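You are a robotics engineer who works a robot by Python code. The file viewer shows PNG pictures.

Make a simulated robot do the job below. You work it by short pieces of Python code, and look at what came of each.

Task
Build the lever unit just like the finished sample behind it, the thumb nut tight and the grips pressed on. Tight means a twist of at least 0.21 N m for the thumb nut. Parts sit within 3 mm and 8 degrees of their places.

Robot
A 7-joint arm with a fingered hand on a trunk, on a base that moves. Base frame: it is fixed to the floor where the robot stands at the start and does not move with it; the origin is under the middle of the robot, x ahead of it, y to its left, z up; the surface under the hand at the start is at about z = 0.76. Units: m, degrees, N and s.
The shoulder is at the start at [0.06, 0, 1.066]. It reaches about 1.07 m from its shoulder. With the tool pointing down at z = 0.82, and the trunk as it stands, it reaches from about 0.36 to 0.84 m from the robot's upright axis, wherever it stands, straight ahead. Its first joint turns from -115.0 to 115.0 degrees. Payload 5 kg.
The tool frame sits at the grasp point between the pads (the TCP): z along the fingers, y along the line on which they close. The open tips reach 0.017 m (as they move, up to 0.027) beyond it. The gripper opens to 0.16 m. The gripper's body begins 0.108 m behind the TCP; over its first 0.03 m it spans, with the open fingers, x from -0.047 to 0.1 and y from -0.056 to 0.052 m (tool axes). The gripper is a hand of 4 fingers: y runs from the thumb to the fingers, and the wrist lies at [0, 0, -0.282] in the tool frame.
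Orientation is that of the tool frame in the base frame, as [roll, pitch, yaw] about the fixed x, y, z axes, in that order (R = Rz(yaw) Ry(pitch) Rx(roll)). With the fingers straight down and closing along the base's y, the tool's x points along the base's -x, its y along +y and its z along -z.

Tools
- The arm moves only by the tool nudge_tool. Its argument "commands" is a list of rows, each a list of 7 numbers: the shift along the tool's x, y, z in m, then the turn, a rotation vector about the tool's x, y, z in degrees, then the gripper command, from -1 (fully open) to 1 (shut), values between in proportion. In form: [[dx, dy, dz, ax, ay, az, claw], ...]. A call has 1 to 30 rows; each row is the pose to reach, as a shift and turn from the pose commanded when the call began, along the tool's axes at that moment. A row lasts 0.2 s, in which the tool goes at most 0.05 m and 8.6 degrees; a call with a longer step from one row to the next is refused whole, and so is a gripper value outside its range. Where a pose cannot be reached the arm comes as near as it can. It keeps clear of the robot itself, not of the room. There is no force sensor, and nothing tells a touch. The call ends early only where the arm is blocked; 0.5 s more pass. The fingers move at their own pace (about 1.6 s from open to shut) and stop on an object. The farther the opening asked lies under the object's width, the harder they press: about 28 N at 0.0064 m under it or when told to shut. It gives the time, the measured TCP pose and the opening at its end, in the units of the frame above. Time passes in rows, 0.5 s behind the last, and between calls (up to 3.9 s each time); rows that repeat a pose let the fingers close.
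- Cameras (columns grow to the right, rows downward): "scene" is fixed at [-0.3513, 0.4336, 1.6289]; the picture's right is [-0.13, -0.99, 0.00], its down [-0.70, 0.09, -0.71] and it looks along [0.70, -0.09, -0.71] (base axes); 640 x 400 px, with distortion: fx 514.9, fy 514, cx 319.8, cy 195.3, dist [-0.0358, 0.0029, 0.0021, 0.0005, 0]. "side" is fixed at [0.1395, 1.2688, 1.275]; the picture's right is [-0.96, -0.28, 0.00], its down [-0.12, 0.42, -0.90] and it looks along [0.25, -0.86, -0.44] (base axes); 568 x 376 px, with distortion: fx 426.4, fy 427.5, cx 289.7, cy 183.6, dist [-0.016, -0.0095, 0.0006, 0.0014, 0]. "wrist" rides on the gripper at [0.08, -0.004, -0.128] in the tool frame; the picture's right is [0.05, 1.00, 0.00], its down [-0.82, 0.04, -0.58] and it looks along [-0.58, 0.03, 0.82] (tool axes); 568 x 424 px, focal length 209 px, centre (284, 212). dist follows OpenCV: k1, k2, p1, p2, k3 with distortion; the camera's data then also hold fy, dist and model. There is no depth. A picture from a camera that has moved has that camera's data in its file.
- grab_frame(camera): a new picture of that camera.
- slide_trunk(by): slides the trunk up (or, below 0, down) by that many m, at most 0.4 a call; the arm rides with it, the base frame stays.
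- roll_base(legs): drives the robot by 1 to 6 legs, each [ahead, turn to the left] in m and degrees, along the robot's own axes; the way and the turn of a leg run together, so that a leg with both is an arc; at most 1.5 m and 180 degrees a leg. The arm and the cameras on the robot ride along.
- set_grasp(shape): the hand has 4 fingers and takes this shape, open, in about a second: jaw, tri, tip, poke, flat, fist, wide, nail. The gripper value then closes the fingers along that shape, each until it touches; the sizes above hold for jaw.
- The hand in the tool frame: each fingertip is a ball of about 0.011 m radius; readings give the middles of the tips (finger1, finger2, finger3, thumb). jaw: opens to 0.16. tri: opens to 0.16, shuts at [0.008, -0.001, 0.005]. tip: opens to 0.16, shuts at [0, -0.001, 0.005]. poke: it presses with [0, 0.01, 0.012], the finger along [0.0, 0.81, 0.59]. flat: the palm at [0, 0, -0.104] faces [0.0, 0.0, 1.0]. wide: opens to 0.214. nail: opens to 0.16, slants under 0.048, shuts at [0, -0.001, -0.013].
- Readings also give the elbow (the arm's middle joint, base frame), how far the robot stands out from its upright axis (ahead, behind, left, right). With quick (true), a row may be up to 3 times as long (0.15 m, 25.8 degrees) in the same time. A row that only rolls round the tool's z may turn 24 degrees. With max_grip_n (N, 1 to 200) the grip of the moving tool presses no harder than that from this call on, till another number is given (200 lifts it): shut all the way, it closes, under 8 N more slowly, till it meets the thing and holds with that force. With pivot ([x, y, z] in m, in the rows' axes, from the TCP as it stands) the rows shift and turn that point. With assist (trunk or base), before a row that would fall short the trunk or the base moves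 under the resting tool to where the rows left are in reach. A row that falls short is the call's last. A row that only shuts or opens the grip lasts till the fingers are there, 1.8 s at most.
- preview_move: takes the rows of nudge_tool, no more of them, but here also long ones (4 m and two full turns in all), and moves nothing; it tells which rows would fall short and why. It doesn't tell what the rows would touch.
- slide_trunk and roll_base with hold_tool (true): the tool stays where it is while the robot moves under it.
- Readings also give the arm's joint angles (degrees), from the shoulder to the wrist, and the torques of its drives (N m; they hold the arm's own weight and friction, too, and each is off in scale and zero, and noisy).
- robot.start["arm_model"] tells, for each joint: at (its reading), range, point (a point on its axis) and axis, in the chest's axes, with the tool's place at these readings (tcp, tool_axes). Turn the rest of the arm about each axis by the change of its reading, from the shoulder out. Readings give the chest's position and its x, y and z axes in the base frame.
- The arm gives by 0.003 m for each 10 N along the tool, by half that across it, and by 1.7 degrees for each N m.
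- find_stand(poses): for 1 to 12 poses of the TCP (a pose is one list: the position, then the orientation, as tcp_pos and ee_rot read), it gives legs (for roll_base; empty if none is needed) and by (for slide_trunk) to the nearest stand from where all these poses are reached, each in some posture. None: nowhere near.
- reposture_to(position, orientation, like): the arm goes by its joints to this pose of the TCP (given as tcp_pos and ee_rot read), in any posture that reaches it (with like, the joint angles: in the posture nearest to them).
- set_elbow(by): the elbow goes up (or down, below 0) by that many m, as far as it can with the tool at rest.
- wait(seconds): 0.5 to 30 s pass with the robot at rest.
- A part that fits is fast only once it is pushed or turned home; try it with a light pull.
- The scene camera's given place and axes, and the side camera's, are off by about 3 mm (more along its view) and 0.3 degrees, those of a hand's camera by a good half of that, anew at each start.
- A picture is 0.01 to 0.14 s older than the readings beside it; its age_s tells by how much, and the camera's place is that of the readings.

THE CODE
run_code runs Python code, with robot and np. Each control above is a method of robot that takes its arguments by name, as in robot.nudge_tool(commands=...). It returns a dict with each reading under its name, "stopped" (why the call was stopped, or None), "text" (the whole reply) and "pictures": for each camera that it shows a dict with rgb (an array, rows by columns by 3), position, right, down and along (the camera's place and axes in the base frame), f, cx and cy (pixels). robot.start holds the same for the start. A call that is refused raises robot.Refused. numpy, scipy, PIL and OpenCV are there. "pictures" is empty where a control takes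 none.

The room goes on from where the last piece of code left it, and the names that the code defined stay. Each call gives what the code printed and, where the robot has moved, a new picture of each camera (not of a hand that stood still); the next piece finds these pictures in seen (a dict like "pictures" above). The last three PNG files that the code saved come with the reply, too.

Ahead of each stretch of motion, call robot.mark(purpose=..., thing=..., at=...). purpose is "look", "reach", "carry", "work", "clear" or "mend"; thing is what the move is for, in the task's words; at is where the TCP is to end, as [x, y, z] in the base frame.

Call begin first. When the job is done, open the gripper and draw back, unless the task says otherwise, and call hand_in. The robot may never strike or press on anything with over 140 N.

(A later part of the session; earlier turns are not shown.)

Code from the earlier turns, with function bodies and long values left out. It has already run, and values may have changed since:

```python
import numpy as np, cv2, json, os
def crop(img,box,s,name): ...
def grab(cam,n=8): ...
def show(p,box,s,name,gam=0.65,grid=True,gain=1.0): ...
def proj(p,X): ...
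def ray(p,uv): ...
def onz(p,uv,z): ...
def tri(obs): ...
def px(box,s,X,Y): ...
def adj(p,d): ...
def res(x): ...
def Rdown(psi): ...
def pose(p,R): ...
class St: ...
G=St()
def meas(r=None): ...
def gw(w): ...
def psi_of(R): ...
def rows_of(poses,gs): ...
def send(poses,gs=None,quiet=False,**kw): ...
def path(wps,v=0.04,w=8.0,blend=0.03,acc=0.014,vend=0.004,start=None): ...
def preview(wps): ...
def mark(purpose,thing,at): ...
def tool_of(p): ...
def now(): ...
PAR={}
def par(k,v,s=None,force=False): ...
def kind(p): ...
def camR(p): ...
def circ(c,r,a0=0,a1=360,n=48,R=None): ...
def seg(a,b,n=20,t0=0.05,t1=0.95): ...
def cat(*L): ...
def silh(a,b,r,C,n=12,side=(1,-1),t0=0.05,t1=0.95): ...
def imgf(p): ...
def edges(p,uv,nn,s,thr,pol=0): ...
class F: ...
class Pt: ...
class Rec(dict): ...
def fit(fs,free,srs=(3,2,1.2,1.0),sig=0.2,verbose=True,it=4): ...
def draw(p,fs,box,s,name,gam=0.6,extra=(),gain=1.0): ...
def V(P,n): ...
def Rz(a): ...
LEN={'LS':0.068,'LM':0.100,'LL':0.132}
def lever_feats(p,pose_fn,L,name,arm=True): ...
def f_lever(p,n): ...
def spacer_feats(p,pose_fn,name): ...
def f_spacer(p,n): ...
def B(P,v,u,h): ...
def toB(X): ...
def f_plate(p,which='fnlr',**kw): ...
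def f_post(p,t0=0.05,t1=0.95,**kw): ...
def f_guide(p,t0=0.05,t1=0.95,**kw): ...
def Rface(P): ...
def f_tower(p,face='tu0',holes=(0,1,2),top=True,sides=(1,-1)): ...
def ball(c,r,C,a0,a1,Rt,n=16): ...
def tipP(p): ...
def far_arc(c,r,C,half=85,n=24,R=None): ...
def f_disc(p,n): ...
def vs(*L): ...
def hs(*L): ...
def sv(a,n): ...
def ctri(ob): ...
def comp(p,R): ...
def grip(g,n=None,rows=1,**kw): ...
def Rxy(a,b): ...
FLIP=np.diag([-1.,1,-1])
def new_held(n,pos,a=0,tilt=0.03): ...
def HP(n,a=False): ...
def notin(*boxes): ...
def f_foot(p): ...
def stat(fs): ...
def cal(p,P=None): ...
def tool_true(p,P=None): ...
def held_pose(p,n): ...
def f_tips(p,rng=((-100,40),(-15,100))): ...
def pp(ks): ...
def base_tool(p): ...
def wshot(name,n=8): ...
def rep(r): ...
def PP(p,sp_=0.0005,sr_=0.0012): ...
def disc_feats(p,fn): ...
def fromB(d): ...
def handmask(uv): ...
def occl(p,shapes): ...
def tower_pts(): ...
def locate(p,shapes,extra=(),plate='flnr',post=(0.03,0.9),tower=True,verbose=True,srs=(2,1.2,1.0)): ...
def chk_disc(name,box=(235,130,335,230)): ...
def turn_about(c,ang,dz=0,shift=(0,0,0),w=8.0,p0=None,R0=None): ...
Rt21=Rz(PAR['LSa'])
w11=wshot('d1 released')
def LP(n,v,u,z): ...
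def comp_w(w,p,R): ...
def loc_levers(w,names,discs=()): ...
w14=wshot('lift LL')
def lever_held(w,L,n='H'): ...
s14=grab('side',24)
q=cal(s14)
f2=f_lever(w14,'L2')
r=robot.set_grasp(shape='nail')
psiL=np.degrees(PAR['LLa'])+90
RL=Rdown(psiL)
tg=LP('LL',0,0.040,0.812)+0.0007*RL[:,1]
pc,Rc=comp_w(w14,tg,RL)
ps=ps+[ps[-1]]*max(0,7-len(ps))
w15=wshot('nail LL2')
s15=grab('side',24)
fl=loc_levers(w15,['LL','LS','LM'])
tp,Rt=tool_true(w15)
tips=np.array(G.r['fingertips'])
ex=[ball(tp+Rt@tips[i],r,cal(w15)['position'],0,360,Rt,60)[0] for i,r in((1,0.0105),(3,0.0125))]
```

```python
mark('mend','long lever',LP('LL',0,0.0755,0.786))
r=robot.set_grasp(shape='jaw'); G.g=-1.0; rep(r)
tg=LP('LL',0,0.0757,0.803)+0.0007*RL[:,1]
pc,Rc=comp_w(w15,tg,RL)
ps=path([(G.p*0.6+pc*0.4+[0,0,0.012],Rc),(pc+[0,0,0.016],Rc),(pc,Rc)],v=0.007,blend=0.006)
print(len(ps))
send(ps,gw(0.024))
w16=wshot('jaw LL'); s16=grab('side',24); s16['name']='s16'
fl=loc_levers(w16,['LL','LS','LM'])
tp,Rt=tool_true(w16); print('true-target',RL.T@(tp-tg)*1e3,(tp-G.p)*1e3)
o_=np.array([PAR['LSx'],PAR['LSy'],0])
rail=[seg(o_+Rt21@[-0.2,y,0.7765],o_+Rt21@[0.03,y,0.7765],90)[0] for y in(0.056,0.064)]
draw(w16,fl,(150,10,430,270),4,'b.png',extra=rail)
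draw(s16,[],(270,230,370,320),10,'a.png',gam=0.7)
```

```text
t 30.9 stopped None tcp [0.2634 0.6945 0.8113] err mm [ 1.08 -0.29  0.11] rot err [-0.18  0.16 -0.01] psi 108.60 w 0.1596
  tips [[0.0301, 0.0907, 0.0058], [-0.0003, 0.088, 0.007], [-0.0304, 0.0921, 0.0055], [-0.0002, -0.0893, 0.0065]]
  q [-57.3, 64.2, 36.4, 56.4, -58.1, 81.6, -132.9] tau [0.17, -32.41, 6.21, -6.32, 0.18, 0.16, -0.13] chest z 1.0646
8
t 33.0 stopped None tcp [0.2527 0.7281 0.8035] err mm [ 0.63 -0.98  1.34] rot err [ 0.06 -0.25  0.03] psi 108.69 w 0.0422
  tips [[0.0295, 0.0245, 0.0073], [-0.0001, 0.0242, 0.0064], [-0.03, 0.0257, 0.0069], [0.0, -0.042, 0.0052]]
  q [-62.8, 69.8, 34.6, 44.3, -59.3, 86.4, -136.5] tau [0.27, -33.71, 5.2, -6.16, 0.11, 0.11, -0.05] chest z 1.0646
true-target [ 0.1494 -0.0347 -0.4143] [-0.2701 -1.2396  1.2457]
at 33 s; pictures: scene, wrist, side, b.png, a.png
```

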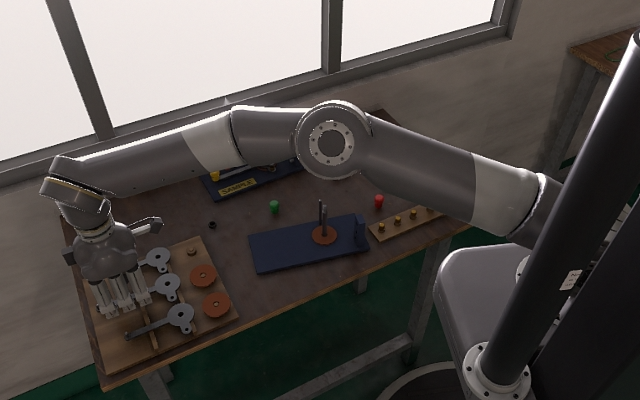

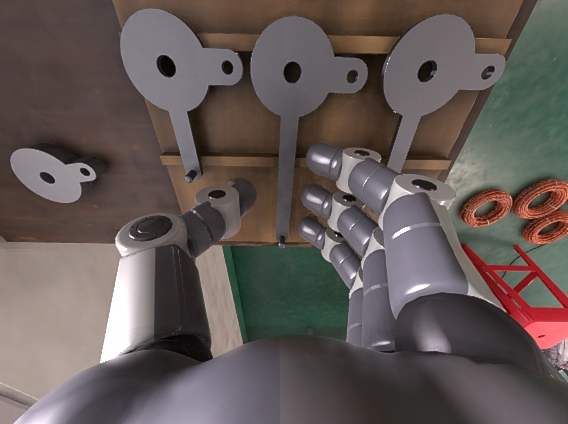

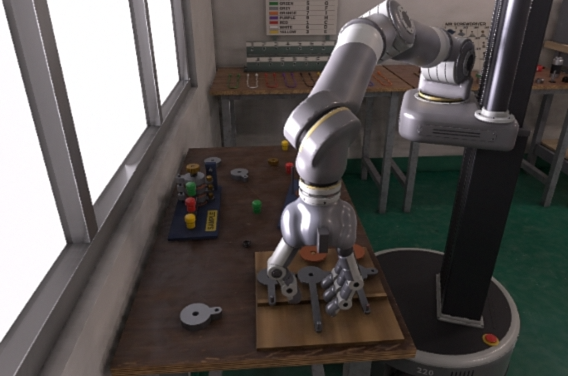

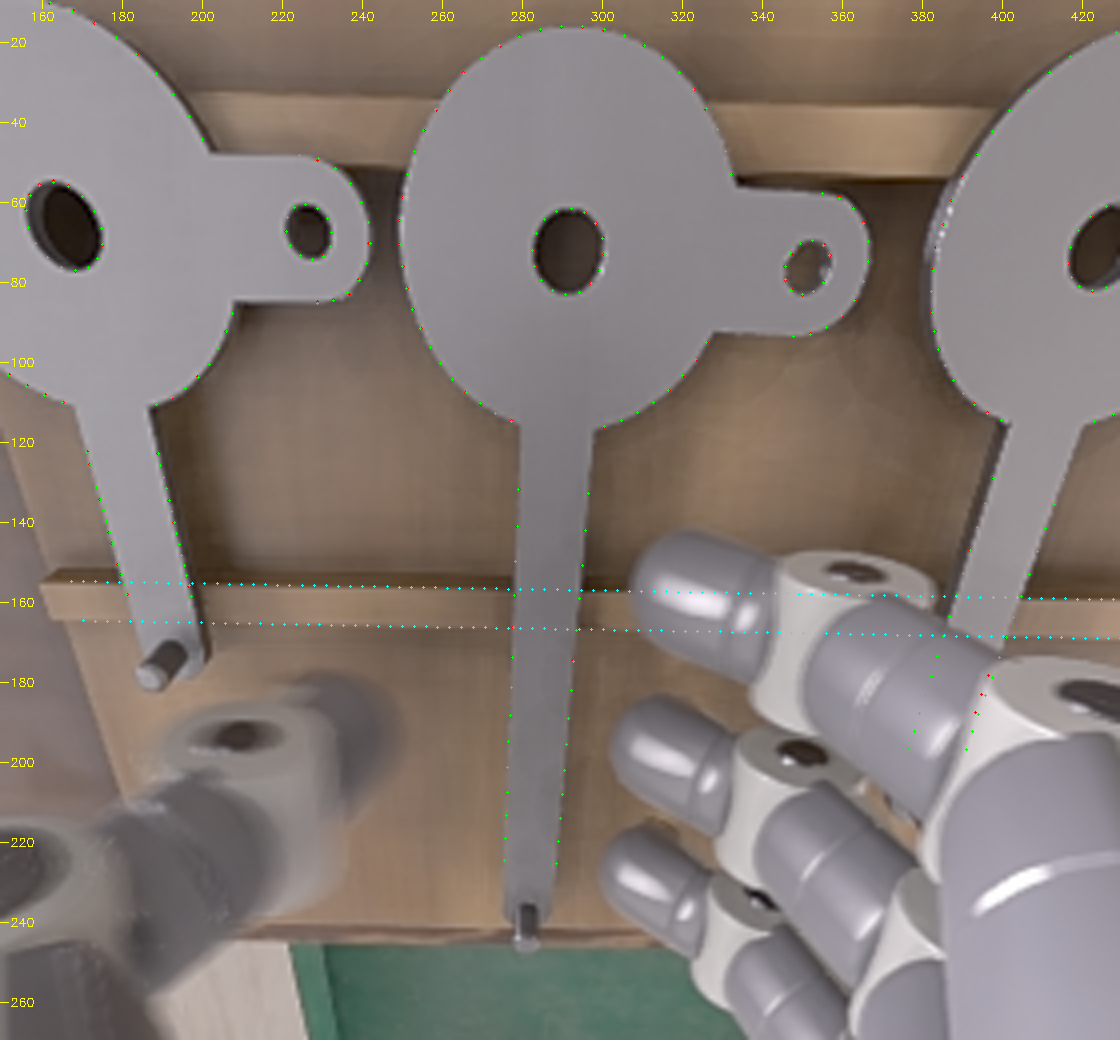

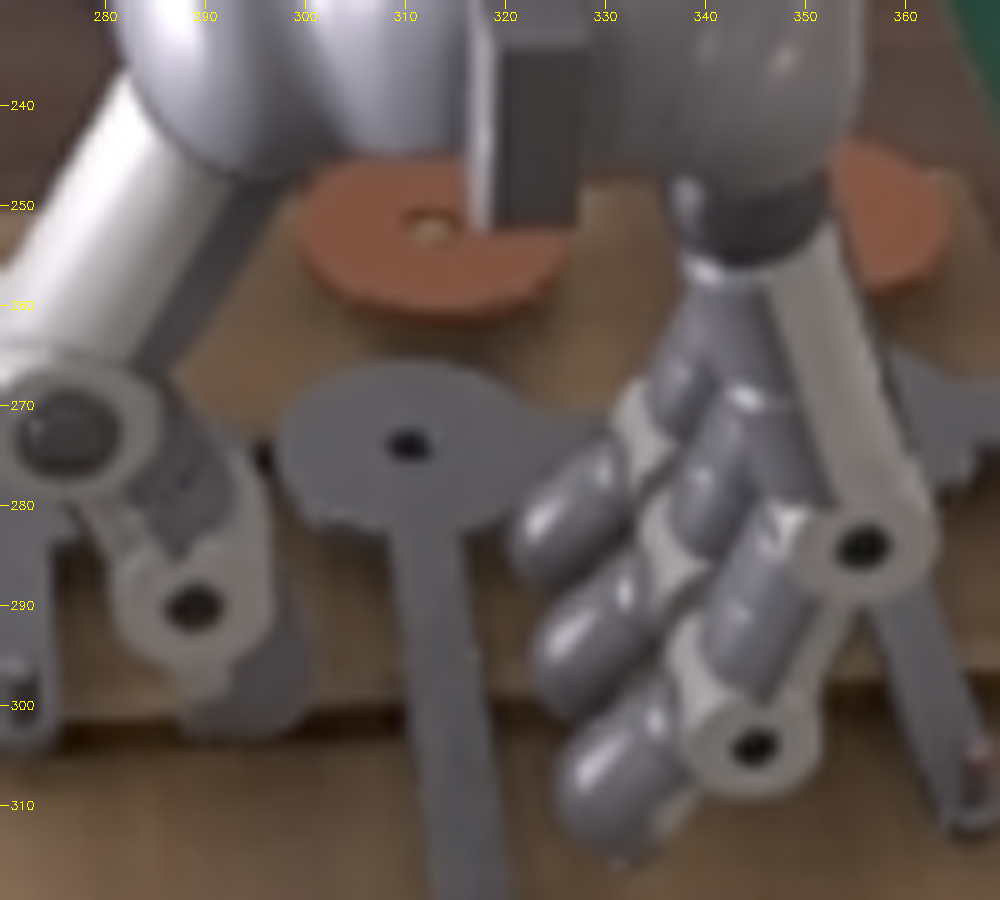

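```python
def toT(X): return (np.array(X)-o_)@Rt21
tg=LP('LL',0,0.0735,0.7845)+0.0007*RL[:,1]
for nm,t in (('f1 open',[0.03,0.024,0]),('f1 shut',[0.03,0.014,0]),('th open',[0,-0.025,0]),('th shut',[0,-0.016,0]),('f2',[0,0.02,0])): print(nm,toT(tg+RL@t)*1e3)
pc,Rc=comp_w(w16,tg,RL)
send(path([(pc+[0,0,0.010],Rc),(pc,Rc)],v=0.006,blend=0.003))
w17=wshot('jaw at LL'); s17=grab('side',24); s17['name']='s17'
fl=loc_levers(w17,['LL','LS','LM'])
tp,Rt=tool_true(w17); print('true-target',RL.T@(tp-tg)*1e3,tp,(tp-G.p)*1e3)
draw(w17,fl,(150,10,430,270),4,'b.png',extra=rail)
```

```text
f1 open [-97.6594  46.3151 784.5   ]
f1 shut [-87.6667  45.9331 784.5   ]
th open [-47.5491  74.4213 784.5   ]
th shut [-56.5426  74.7651 784.5   ]
f2 [-92.5163  76.1404 784.5   ]
t 34.5 stopped None tcp [0.2524 0.7274 0.7866] err mm [-0.24  0.27  3.39] rot err [-0.01 -0.12 -0.06] psi 108.61 w 0.0239
  tips [[0.0303, 0.0231, 0.0058], [0.0006, 0.0219, 0.0061], [-0.0313, 0.0226, 0.0057], [-0.0003, -0.0233, 0.0038]]
  q [-62.8, 71.3, 34.4, 43.9, -59.0, 85.5, -136.4] tau [-0.27, -28.86, 4.52, -4.2, 0.16, -0.42, -0.07] chest z 1.0648
true-target [-0.5331 -0.1635 -2.0962] [0.2524 0.7264 0.7866] [-0.2866 -0.6822  3.342 ]
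at 35 s; pictures: scene, wrist, side, b.png
```

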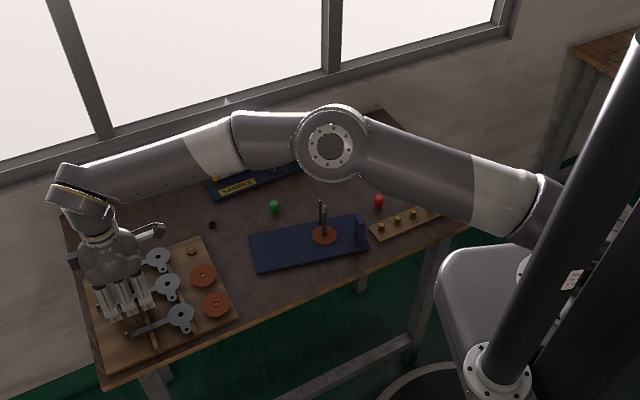

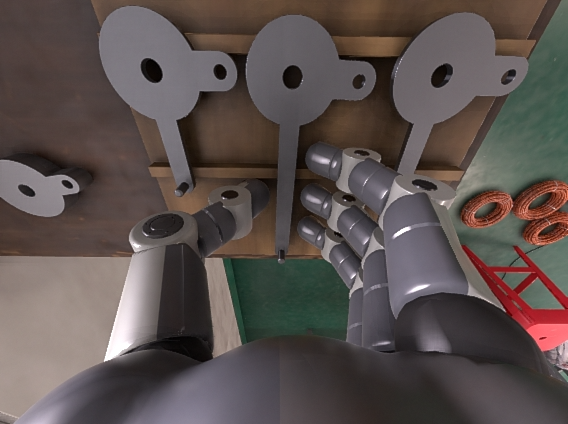

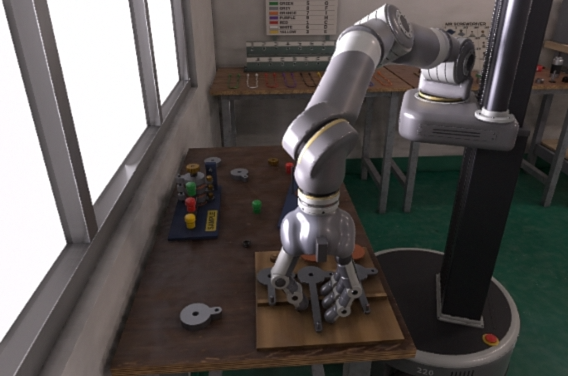

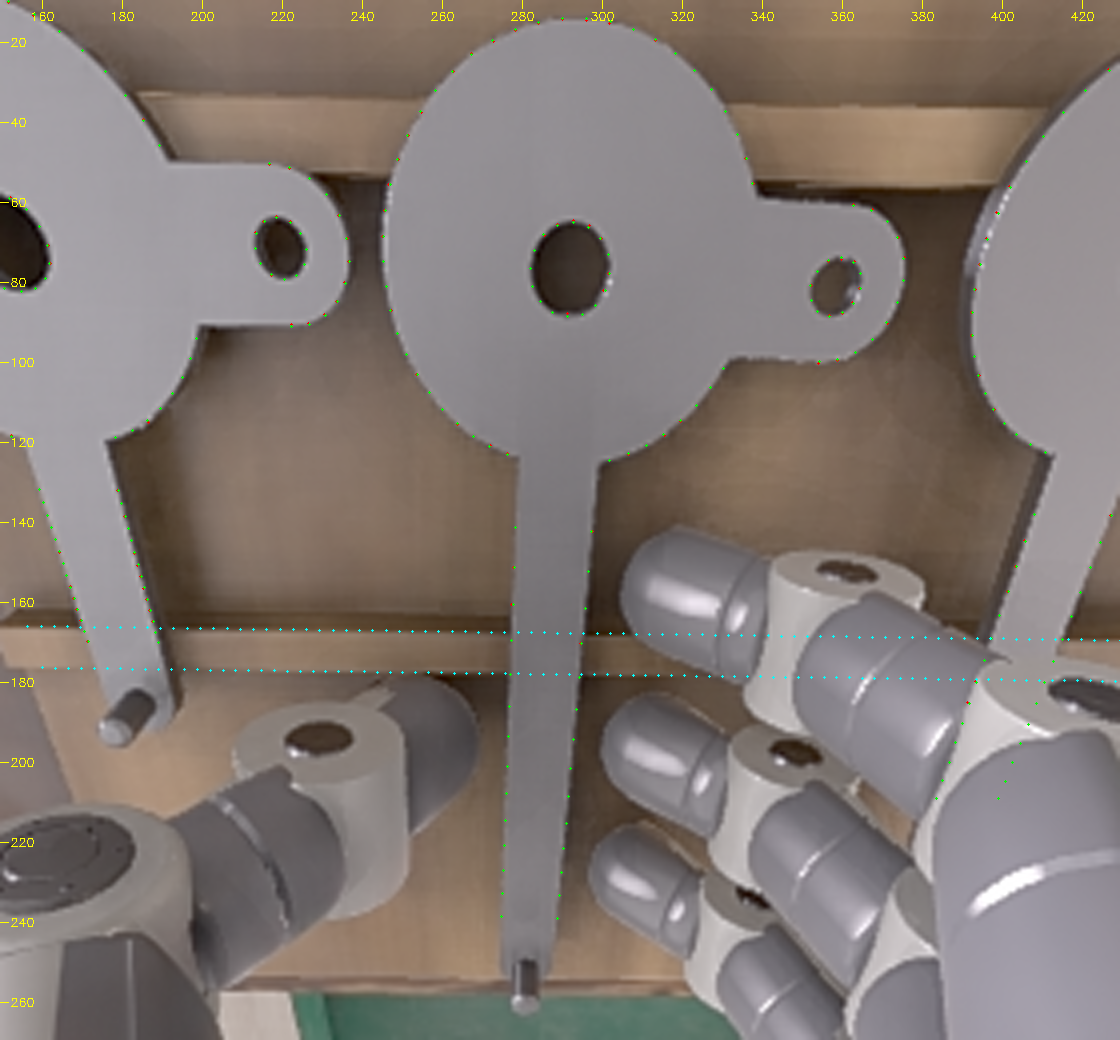

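```python
grip(1.0,n=25,rows=2)
w18=wshot('jaw shut LL')
fl=loc_levers(w18,['LS','LM'])
tp,Rt=tool_true(w18); print(tp)
new_held('H',[0.074,-0.0007,0.0053],a=np.radians(-90),tilt=0.1)
def lever_held(w,L,n='H',mask=None):
    fs=lever_feats(w,held_pose(w,n),L,'h')
    fs[-1].mask=mask or (lambda uv:(uv[:,1]<138)|(uv[:,1]>245))
    return fs
fs=lever_held(w18,0.132)
fit(fs,HP('H',1),srs=(5,3,2,1),verbose=2)
draw(w18,fs,(200,10,400,270),4,'b.png')
s=grab('side',16); show(s,(280,260,350,330),14,'a.png')
```

```text
t 35.4 stopped None tcp [0.2528 0.7278 0.787 ] err mm [0.16 0.69 3.79] rot err [ 0.02 -0.2  -0.07] psi 108.59 w 0.0087
  tips [[0.0304, 0.0147, 0.007], [0.0, 0.0146, 0.0062], [-0.0299, 0.0134, 0.0072], [0.0004, -0.0192, 0.0041]]
  q [-62.9, 71.4, 34.4, 43.6, -59.1, 85.7, -136.5] tau [-1.15, -27.96, 4.22, -4.58, 0.33, -0.09, -0.16] chest z 1.0647
[0.2528 0.727  0.787 ]
Hx=74.27±0.03  Hy=-0.28±0.03  Hz=5.74±0.09  Hp=4.55±4.13  Hq=6.04±8.92  Ha=-1596.36±1.14
jaw shut LL/hhub n44 0.09(0.01); jaw shut LL/hhole n16 0.10(-0.01); jaw shut LL/hlugh n12 0.07(0.04); jaw shut LL/hlug n12 0.08(-0.00); jaw shut LL/harm_ n0 0.00(0.00)
at 35 s; pictures: scene, wrist, side, b.png, a.png
```

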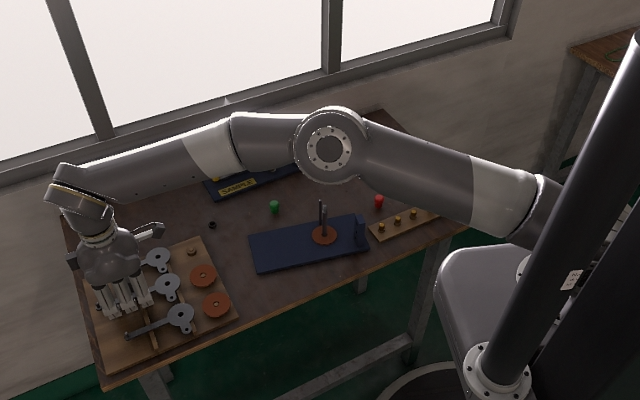

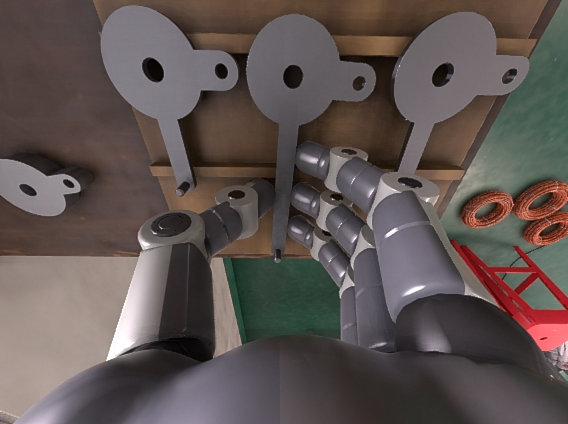

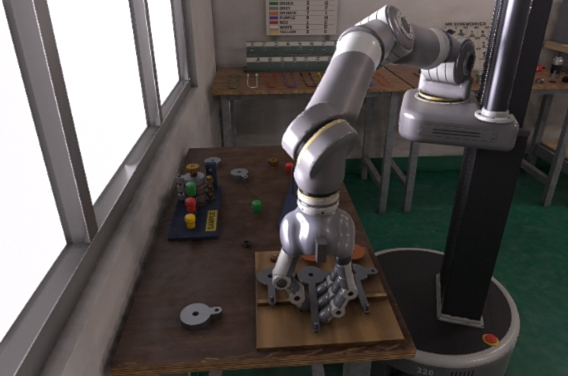

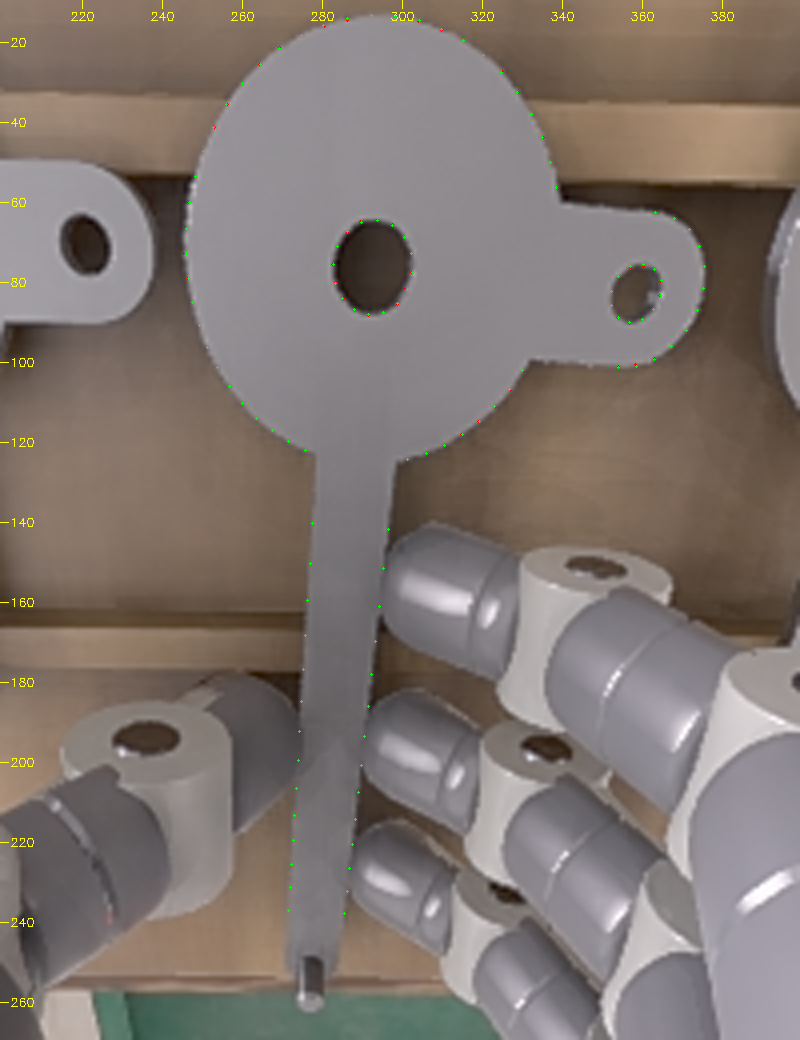

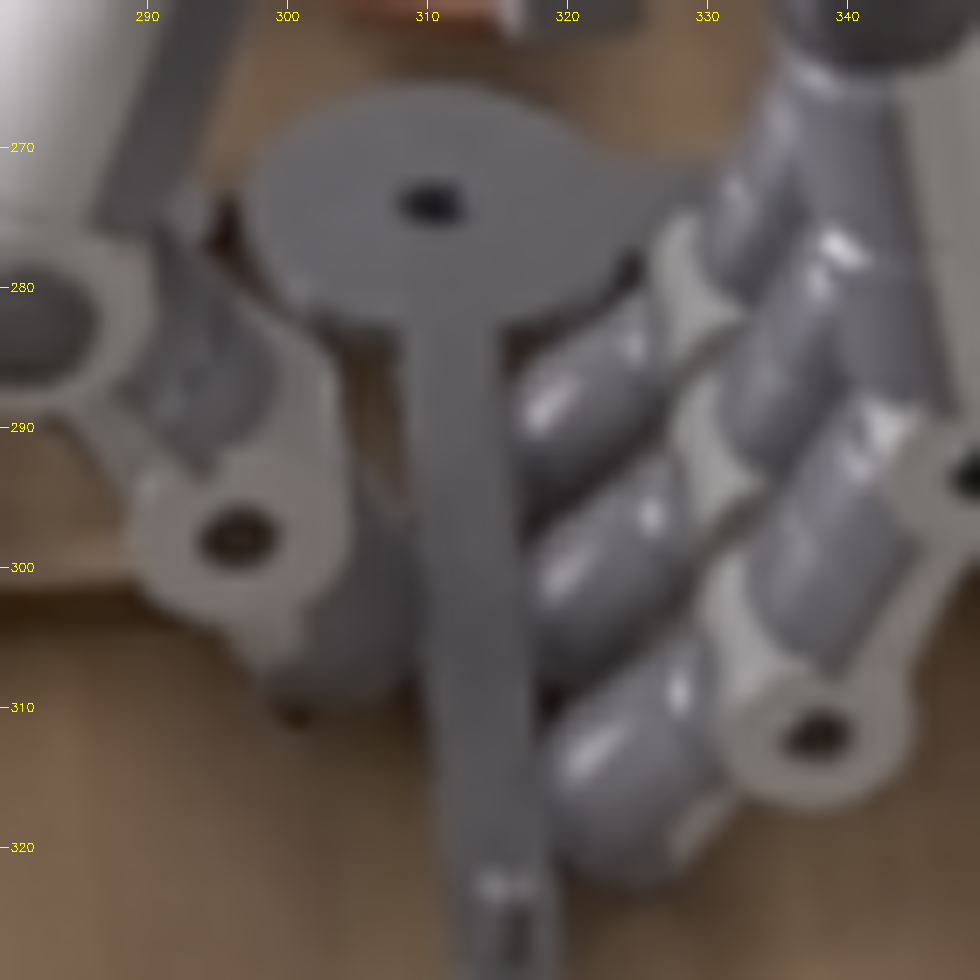

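```python
mark('carry','long lever',B(PAR,0,0.074,0.021))
send(path([(G.p+[0,0,0.010],G.R,0.004),(G.p+[0,0,0.028],G.R,0.01)],v=0.01,vend=0.008,blend=0))
w19=wshot('jaw lift LL')
fs=lever_held(w19,0.132)
fit(fs,HP('H',1),srs=(5,3,2,1),verbose=2)
draw(w19,fs,(200,10,400,270),4,'b.png')
s=grab('side',16); show(s,(270,230,370,330),10,'a.png')
```

```text
t 37.1 stopped None tcp [0.251  0.7262 0.8126] err mm [-1.62 -0.88  1.3 ] rot err [-0.02  0.04  0.03] psi 108.69 w 0.0085
  tips [[0.0305, 0.0126, 0.0062], [0.0002, 0.0118, 0.0057], [-0.0302, 0.0128, 0.0057], [0.0001, -0.0168, 0.003]]
  q [-62.8, 69.0, 34.3, 44.4, -58.7, 87.6, -137.4] tau [0.12, -34.22, 5.8, -7.22, 0.08, 0.24, -0.12] chest z 1.0646
Hx=74.25±0.04  Hy=-0.20±0.03  Hz=6.30±0.12  Hp=-54.48±4.59  Hq=-21.02±9.44  Ha=-1596.11±1.11
jaw lift LL/hhub n44 0.21(-0.05); jaw lift LL/hhole n16 0.35(-0.31); jaw lift LL/hlugh n12 0.13(0.13); jaw lift LL/hlug n12 0.14(0.05); jaw lift LL/harm_ n0 0.00(0.00)
at 37 s; pictures: scene, wrist, side, b.png, a.png
```

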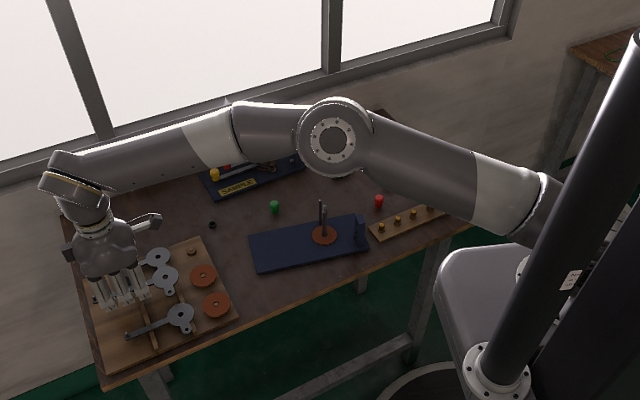

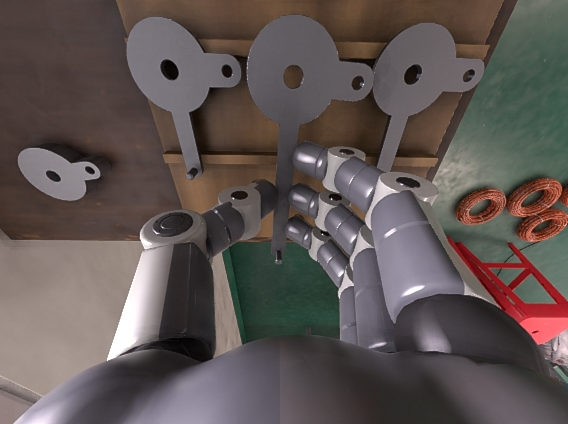

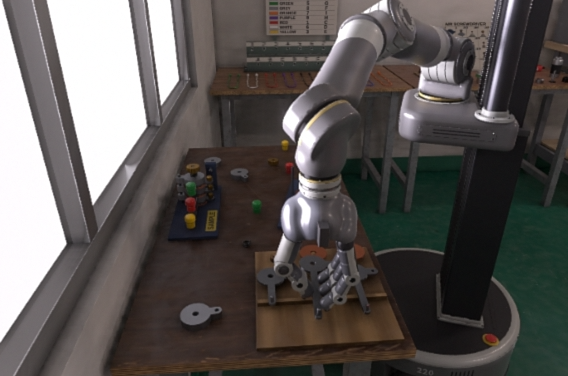

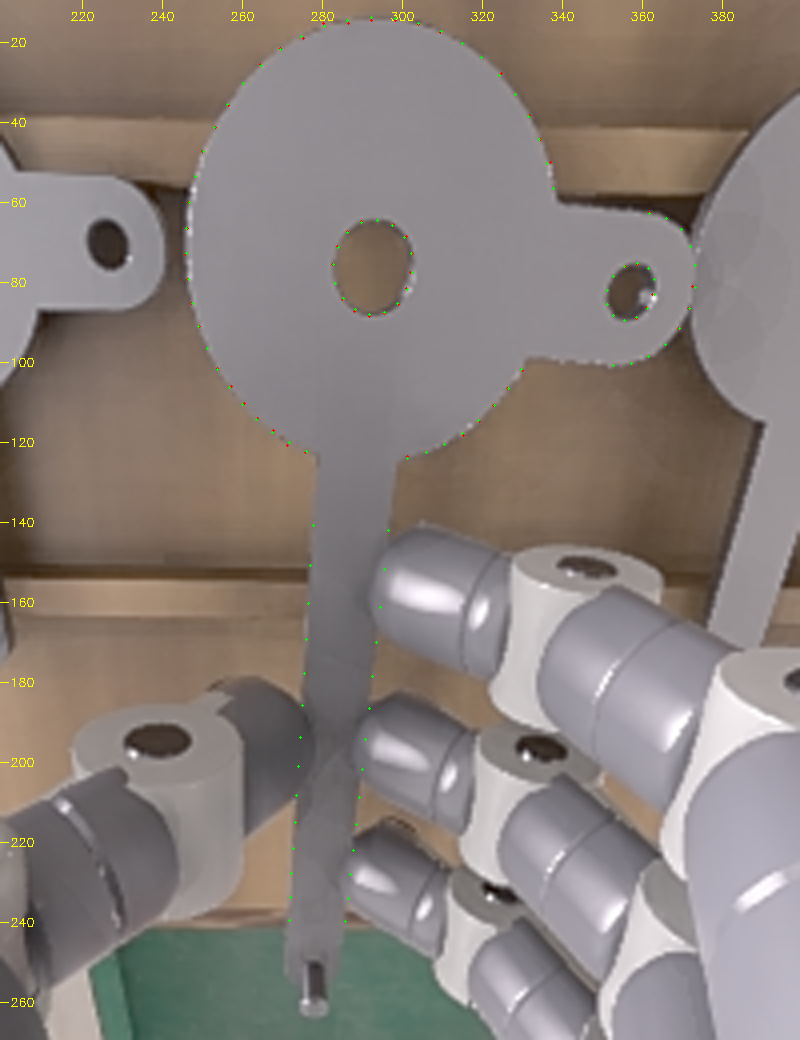

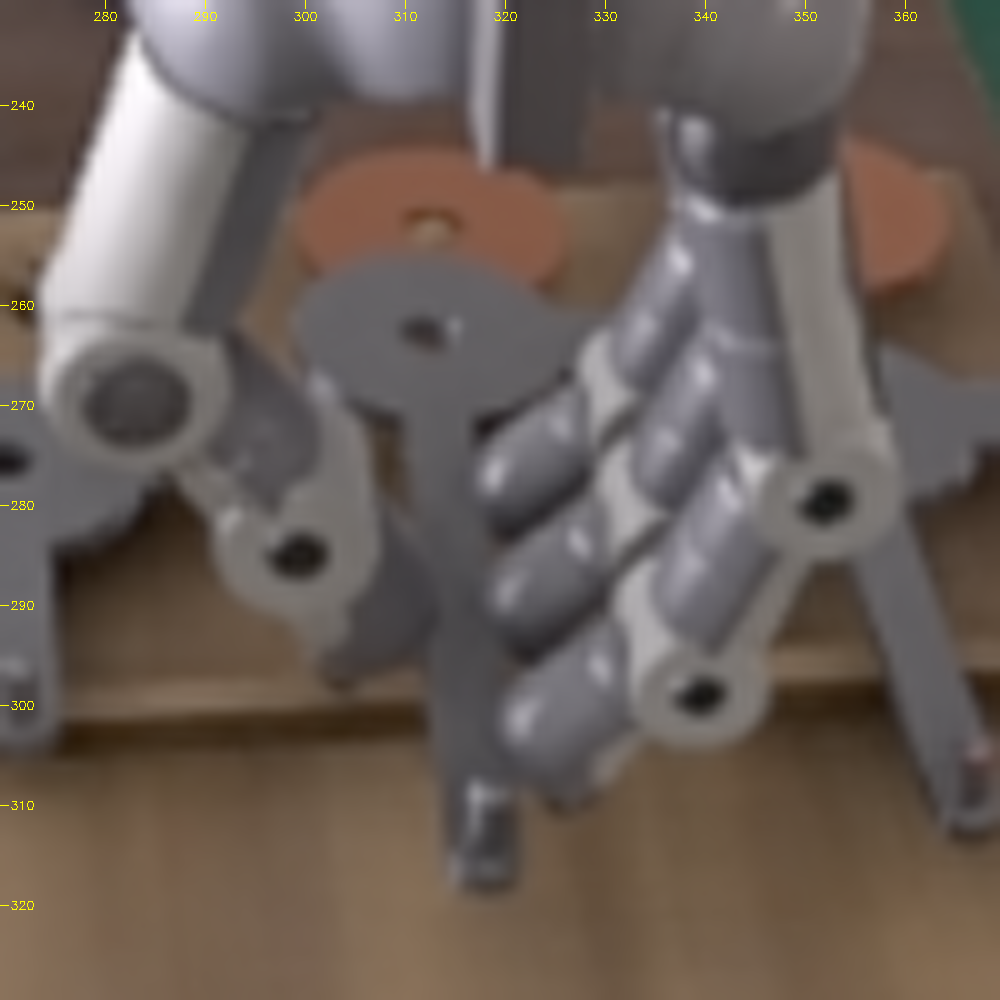

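```python
def tool_for(c,Ro,n='H'):
    """tool pose that puts the held part's origin at c with orientation Ro"""
    Rh=FLIP@Rxy(PAR[n+'p'],PAR[n+'q'])@Rz(PAR[n+'a']); Rt=Ro@Rh.T
    return np.array(c)-Rt@V(PAR,n),Rt
RB=Rz(PAR['Ba'])
pt,Rt=tool_for(B(PAR,0,0,0.108),RB)
e=np.array([0.0008,0.0003,0])
mark('carry','long lever',tool_for(B(PAR,0,0,0.012),RB)[0])
send(path([(G.p+[0.01,-0.03,0.07],G.R),(pt-e+[0,0,0.025],Rt),(pt-e,Rt,0.01)],v=0.035))
def lever_shape(c,R,L):
    return [circ(c,0.026,R=R)[0],circ(c-R[:,0]*0.036,0.0095,R=R)[0].tolist()+[c],np.array([c+R@[a*0.007,b,0] for a in(1,-1) for b in(0,L+0.007)])]
def inplate(c,R):
    Rr=Rz(PAR['Ba']).T@R
    return 'v,u,h %s tilt %s yaw %.2f'%((toB(c)*1e3).round(2),np.degrees(Rr[:2,2]).round(2),np.degrees(np.arctan2(-Rr[0,1],Rr[1,1])))
def chk_lever(name,L,box=(200,10,400,200),extra=(),**kw):
    w=wshot(name); fs=lever_held(w,L); fit(fs,HP('H',1),srs=(2.5,1.5,1),verbose=1)
    c,R=held_pose(w,'H')(PAR); fl=locate(w,[np.array(s) for s in lever_shape(c,R,L)],**kw)
    c,R=held_pose(w,'H')(PAR); print('lever',inplate(c,R))
    draw(w,fs+fl,box,5,'a.png',extra=[circ(B(PAR,0,0,0.095),0.0036)[0],circ(B(PAR,0.035,0,0.077),0.0025)[0]]+list(extra)); return w,c,R
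w20,c,R=chk_lever('LL over post',0.132,box=(170,10,420,200),post=None,plate='flr')
```

```text
t 40.5 stopped None tcp [0.356  0.4057 0.8821] err mm [-0.33  1.88  0.52] rot err [ 0.06  0.15 -0.1 ] psi 99.88 w 0.0085
  tips [[0.0305, 0.0126, 0.0062], [0.0002, 0.0118, 0.0057], [-0.0302, 0.0128, 0.0057], [0.0001, -0.0168, 0.003]]
  q [-17.4, 32.6, 45.0, 107.3, -43.1, 64.0, -133.0] tau [-0.27, -20.64, 5.96, -5.97, 0.2, 0.24, -0.08] chest z 1.0662
Hx=74.03±0.04  Hy=-0.26±0.03  Hz=6.05±0.11  Hp=-78.58±4.05  Hq=9.66±8.82  Ha=-1594.37±1.06
locate: off [-0.15 -0.02 -0.02] rot [ 0.    0.01 -0.01] true-cmd [-0.48  1.85  0.49]
LL over post/plf n20 0.20(0.02)
lever v,u,h [ -1.13   1.96 108.63] tilt [-1.28  1.64] yaw 0.03
at 40 s; pictures: scene, wrist, side, a.png
```

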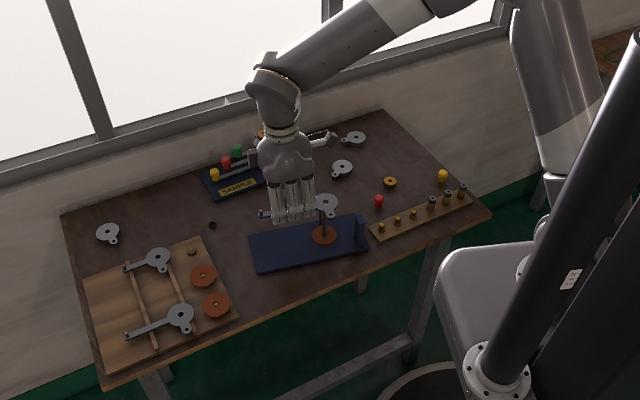

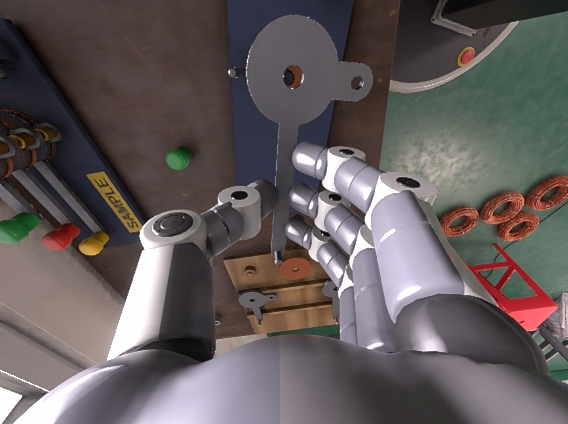

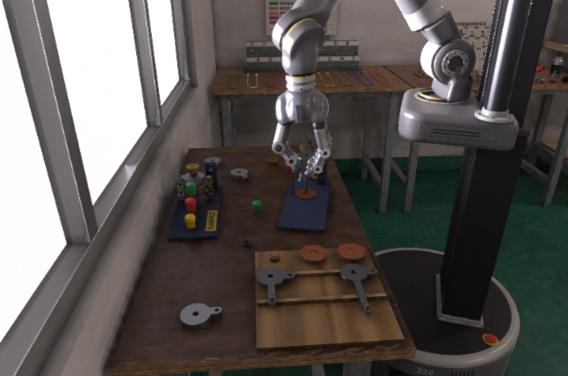

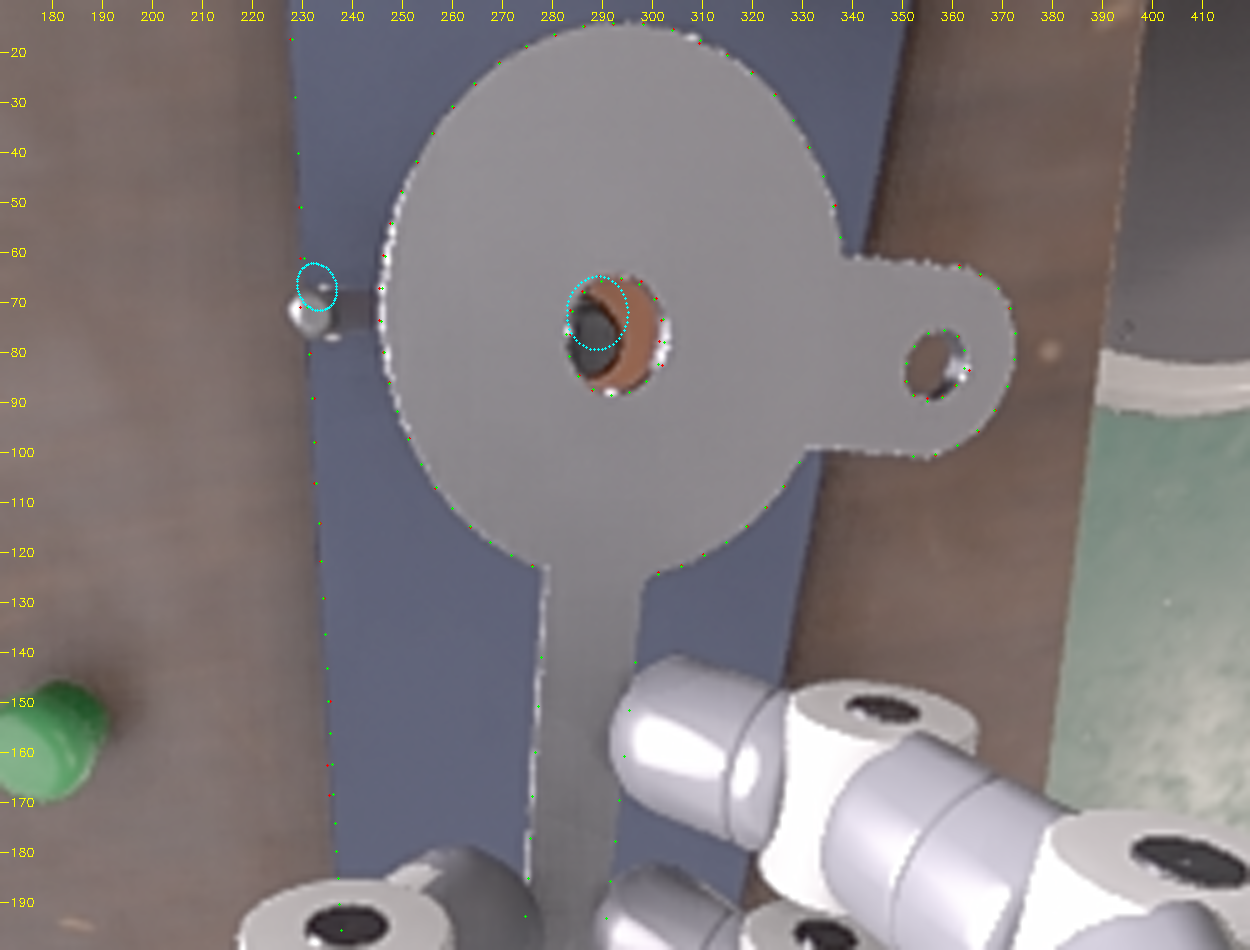

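```python
par('post_h',0.095,0.001,True);par('guide_h',0.077,0.001,True);par('ptop_r',0.0033);par('gtop_r',0.0025)
draw(w20,[],(215,50,315,100),12,'a.png',gam=0.5)
draw(w20,[],(255,225,305,275),12,'b.png',gam=0.6)
def near_edge(p):
    return F(p,lambda P,C:seg(B(P,-P['v0'],-P['u0'],0),B(P,-P['v0'],P['u1'],0),30),name='pln')
draw(w11,[near_edge(w11)],(280,80,380,140),10,'c.png')
```

```text
at 40 s; pictures: a.png, b.png, c.png
```

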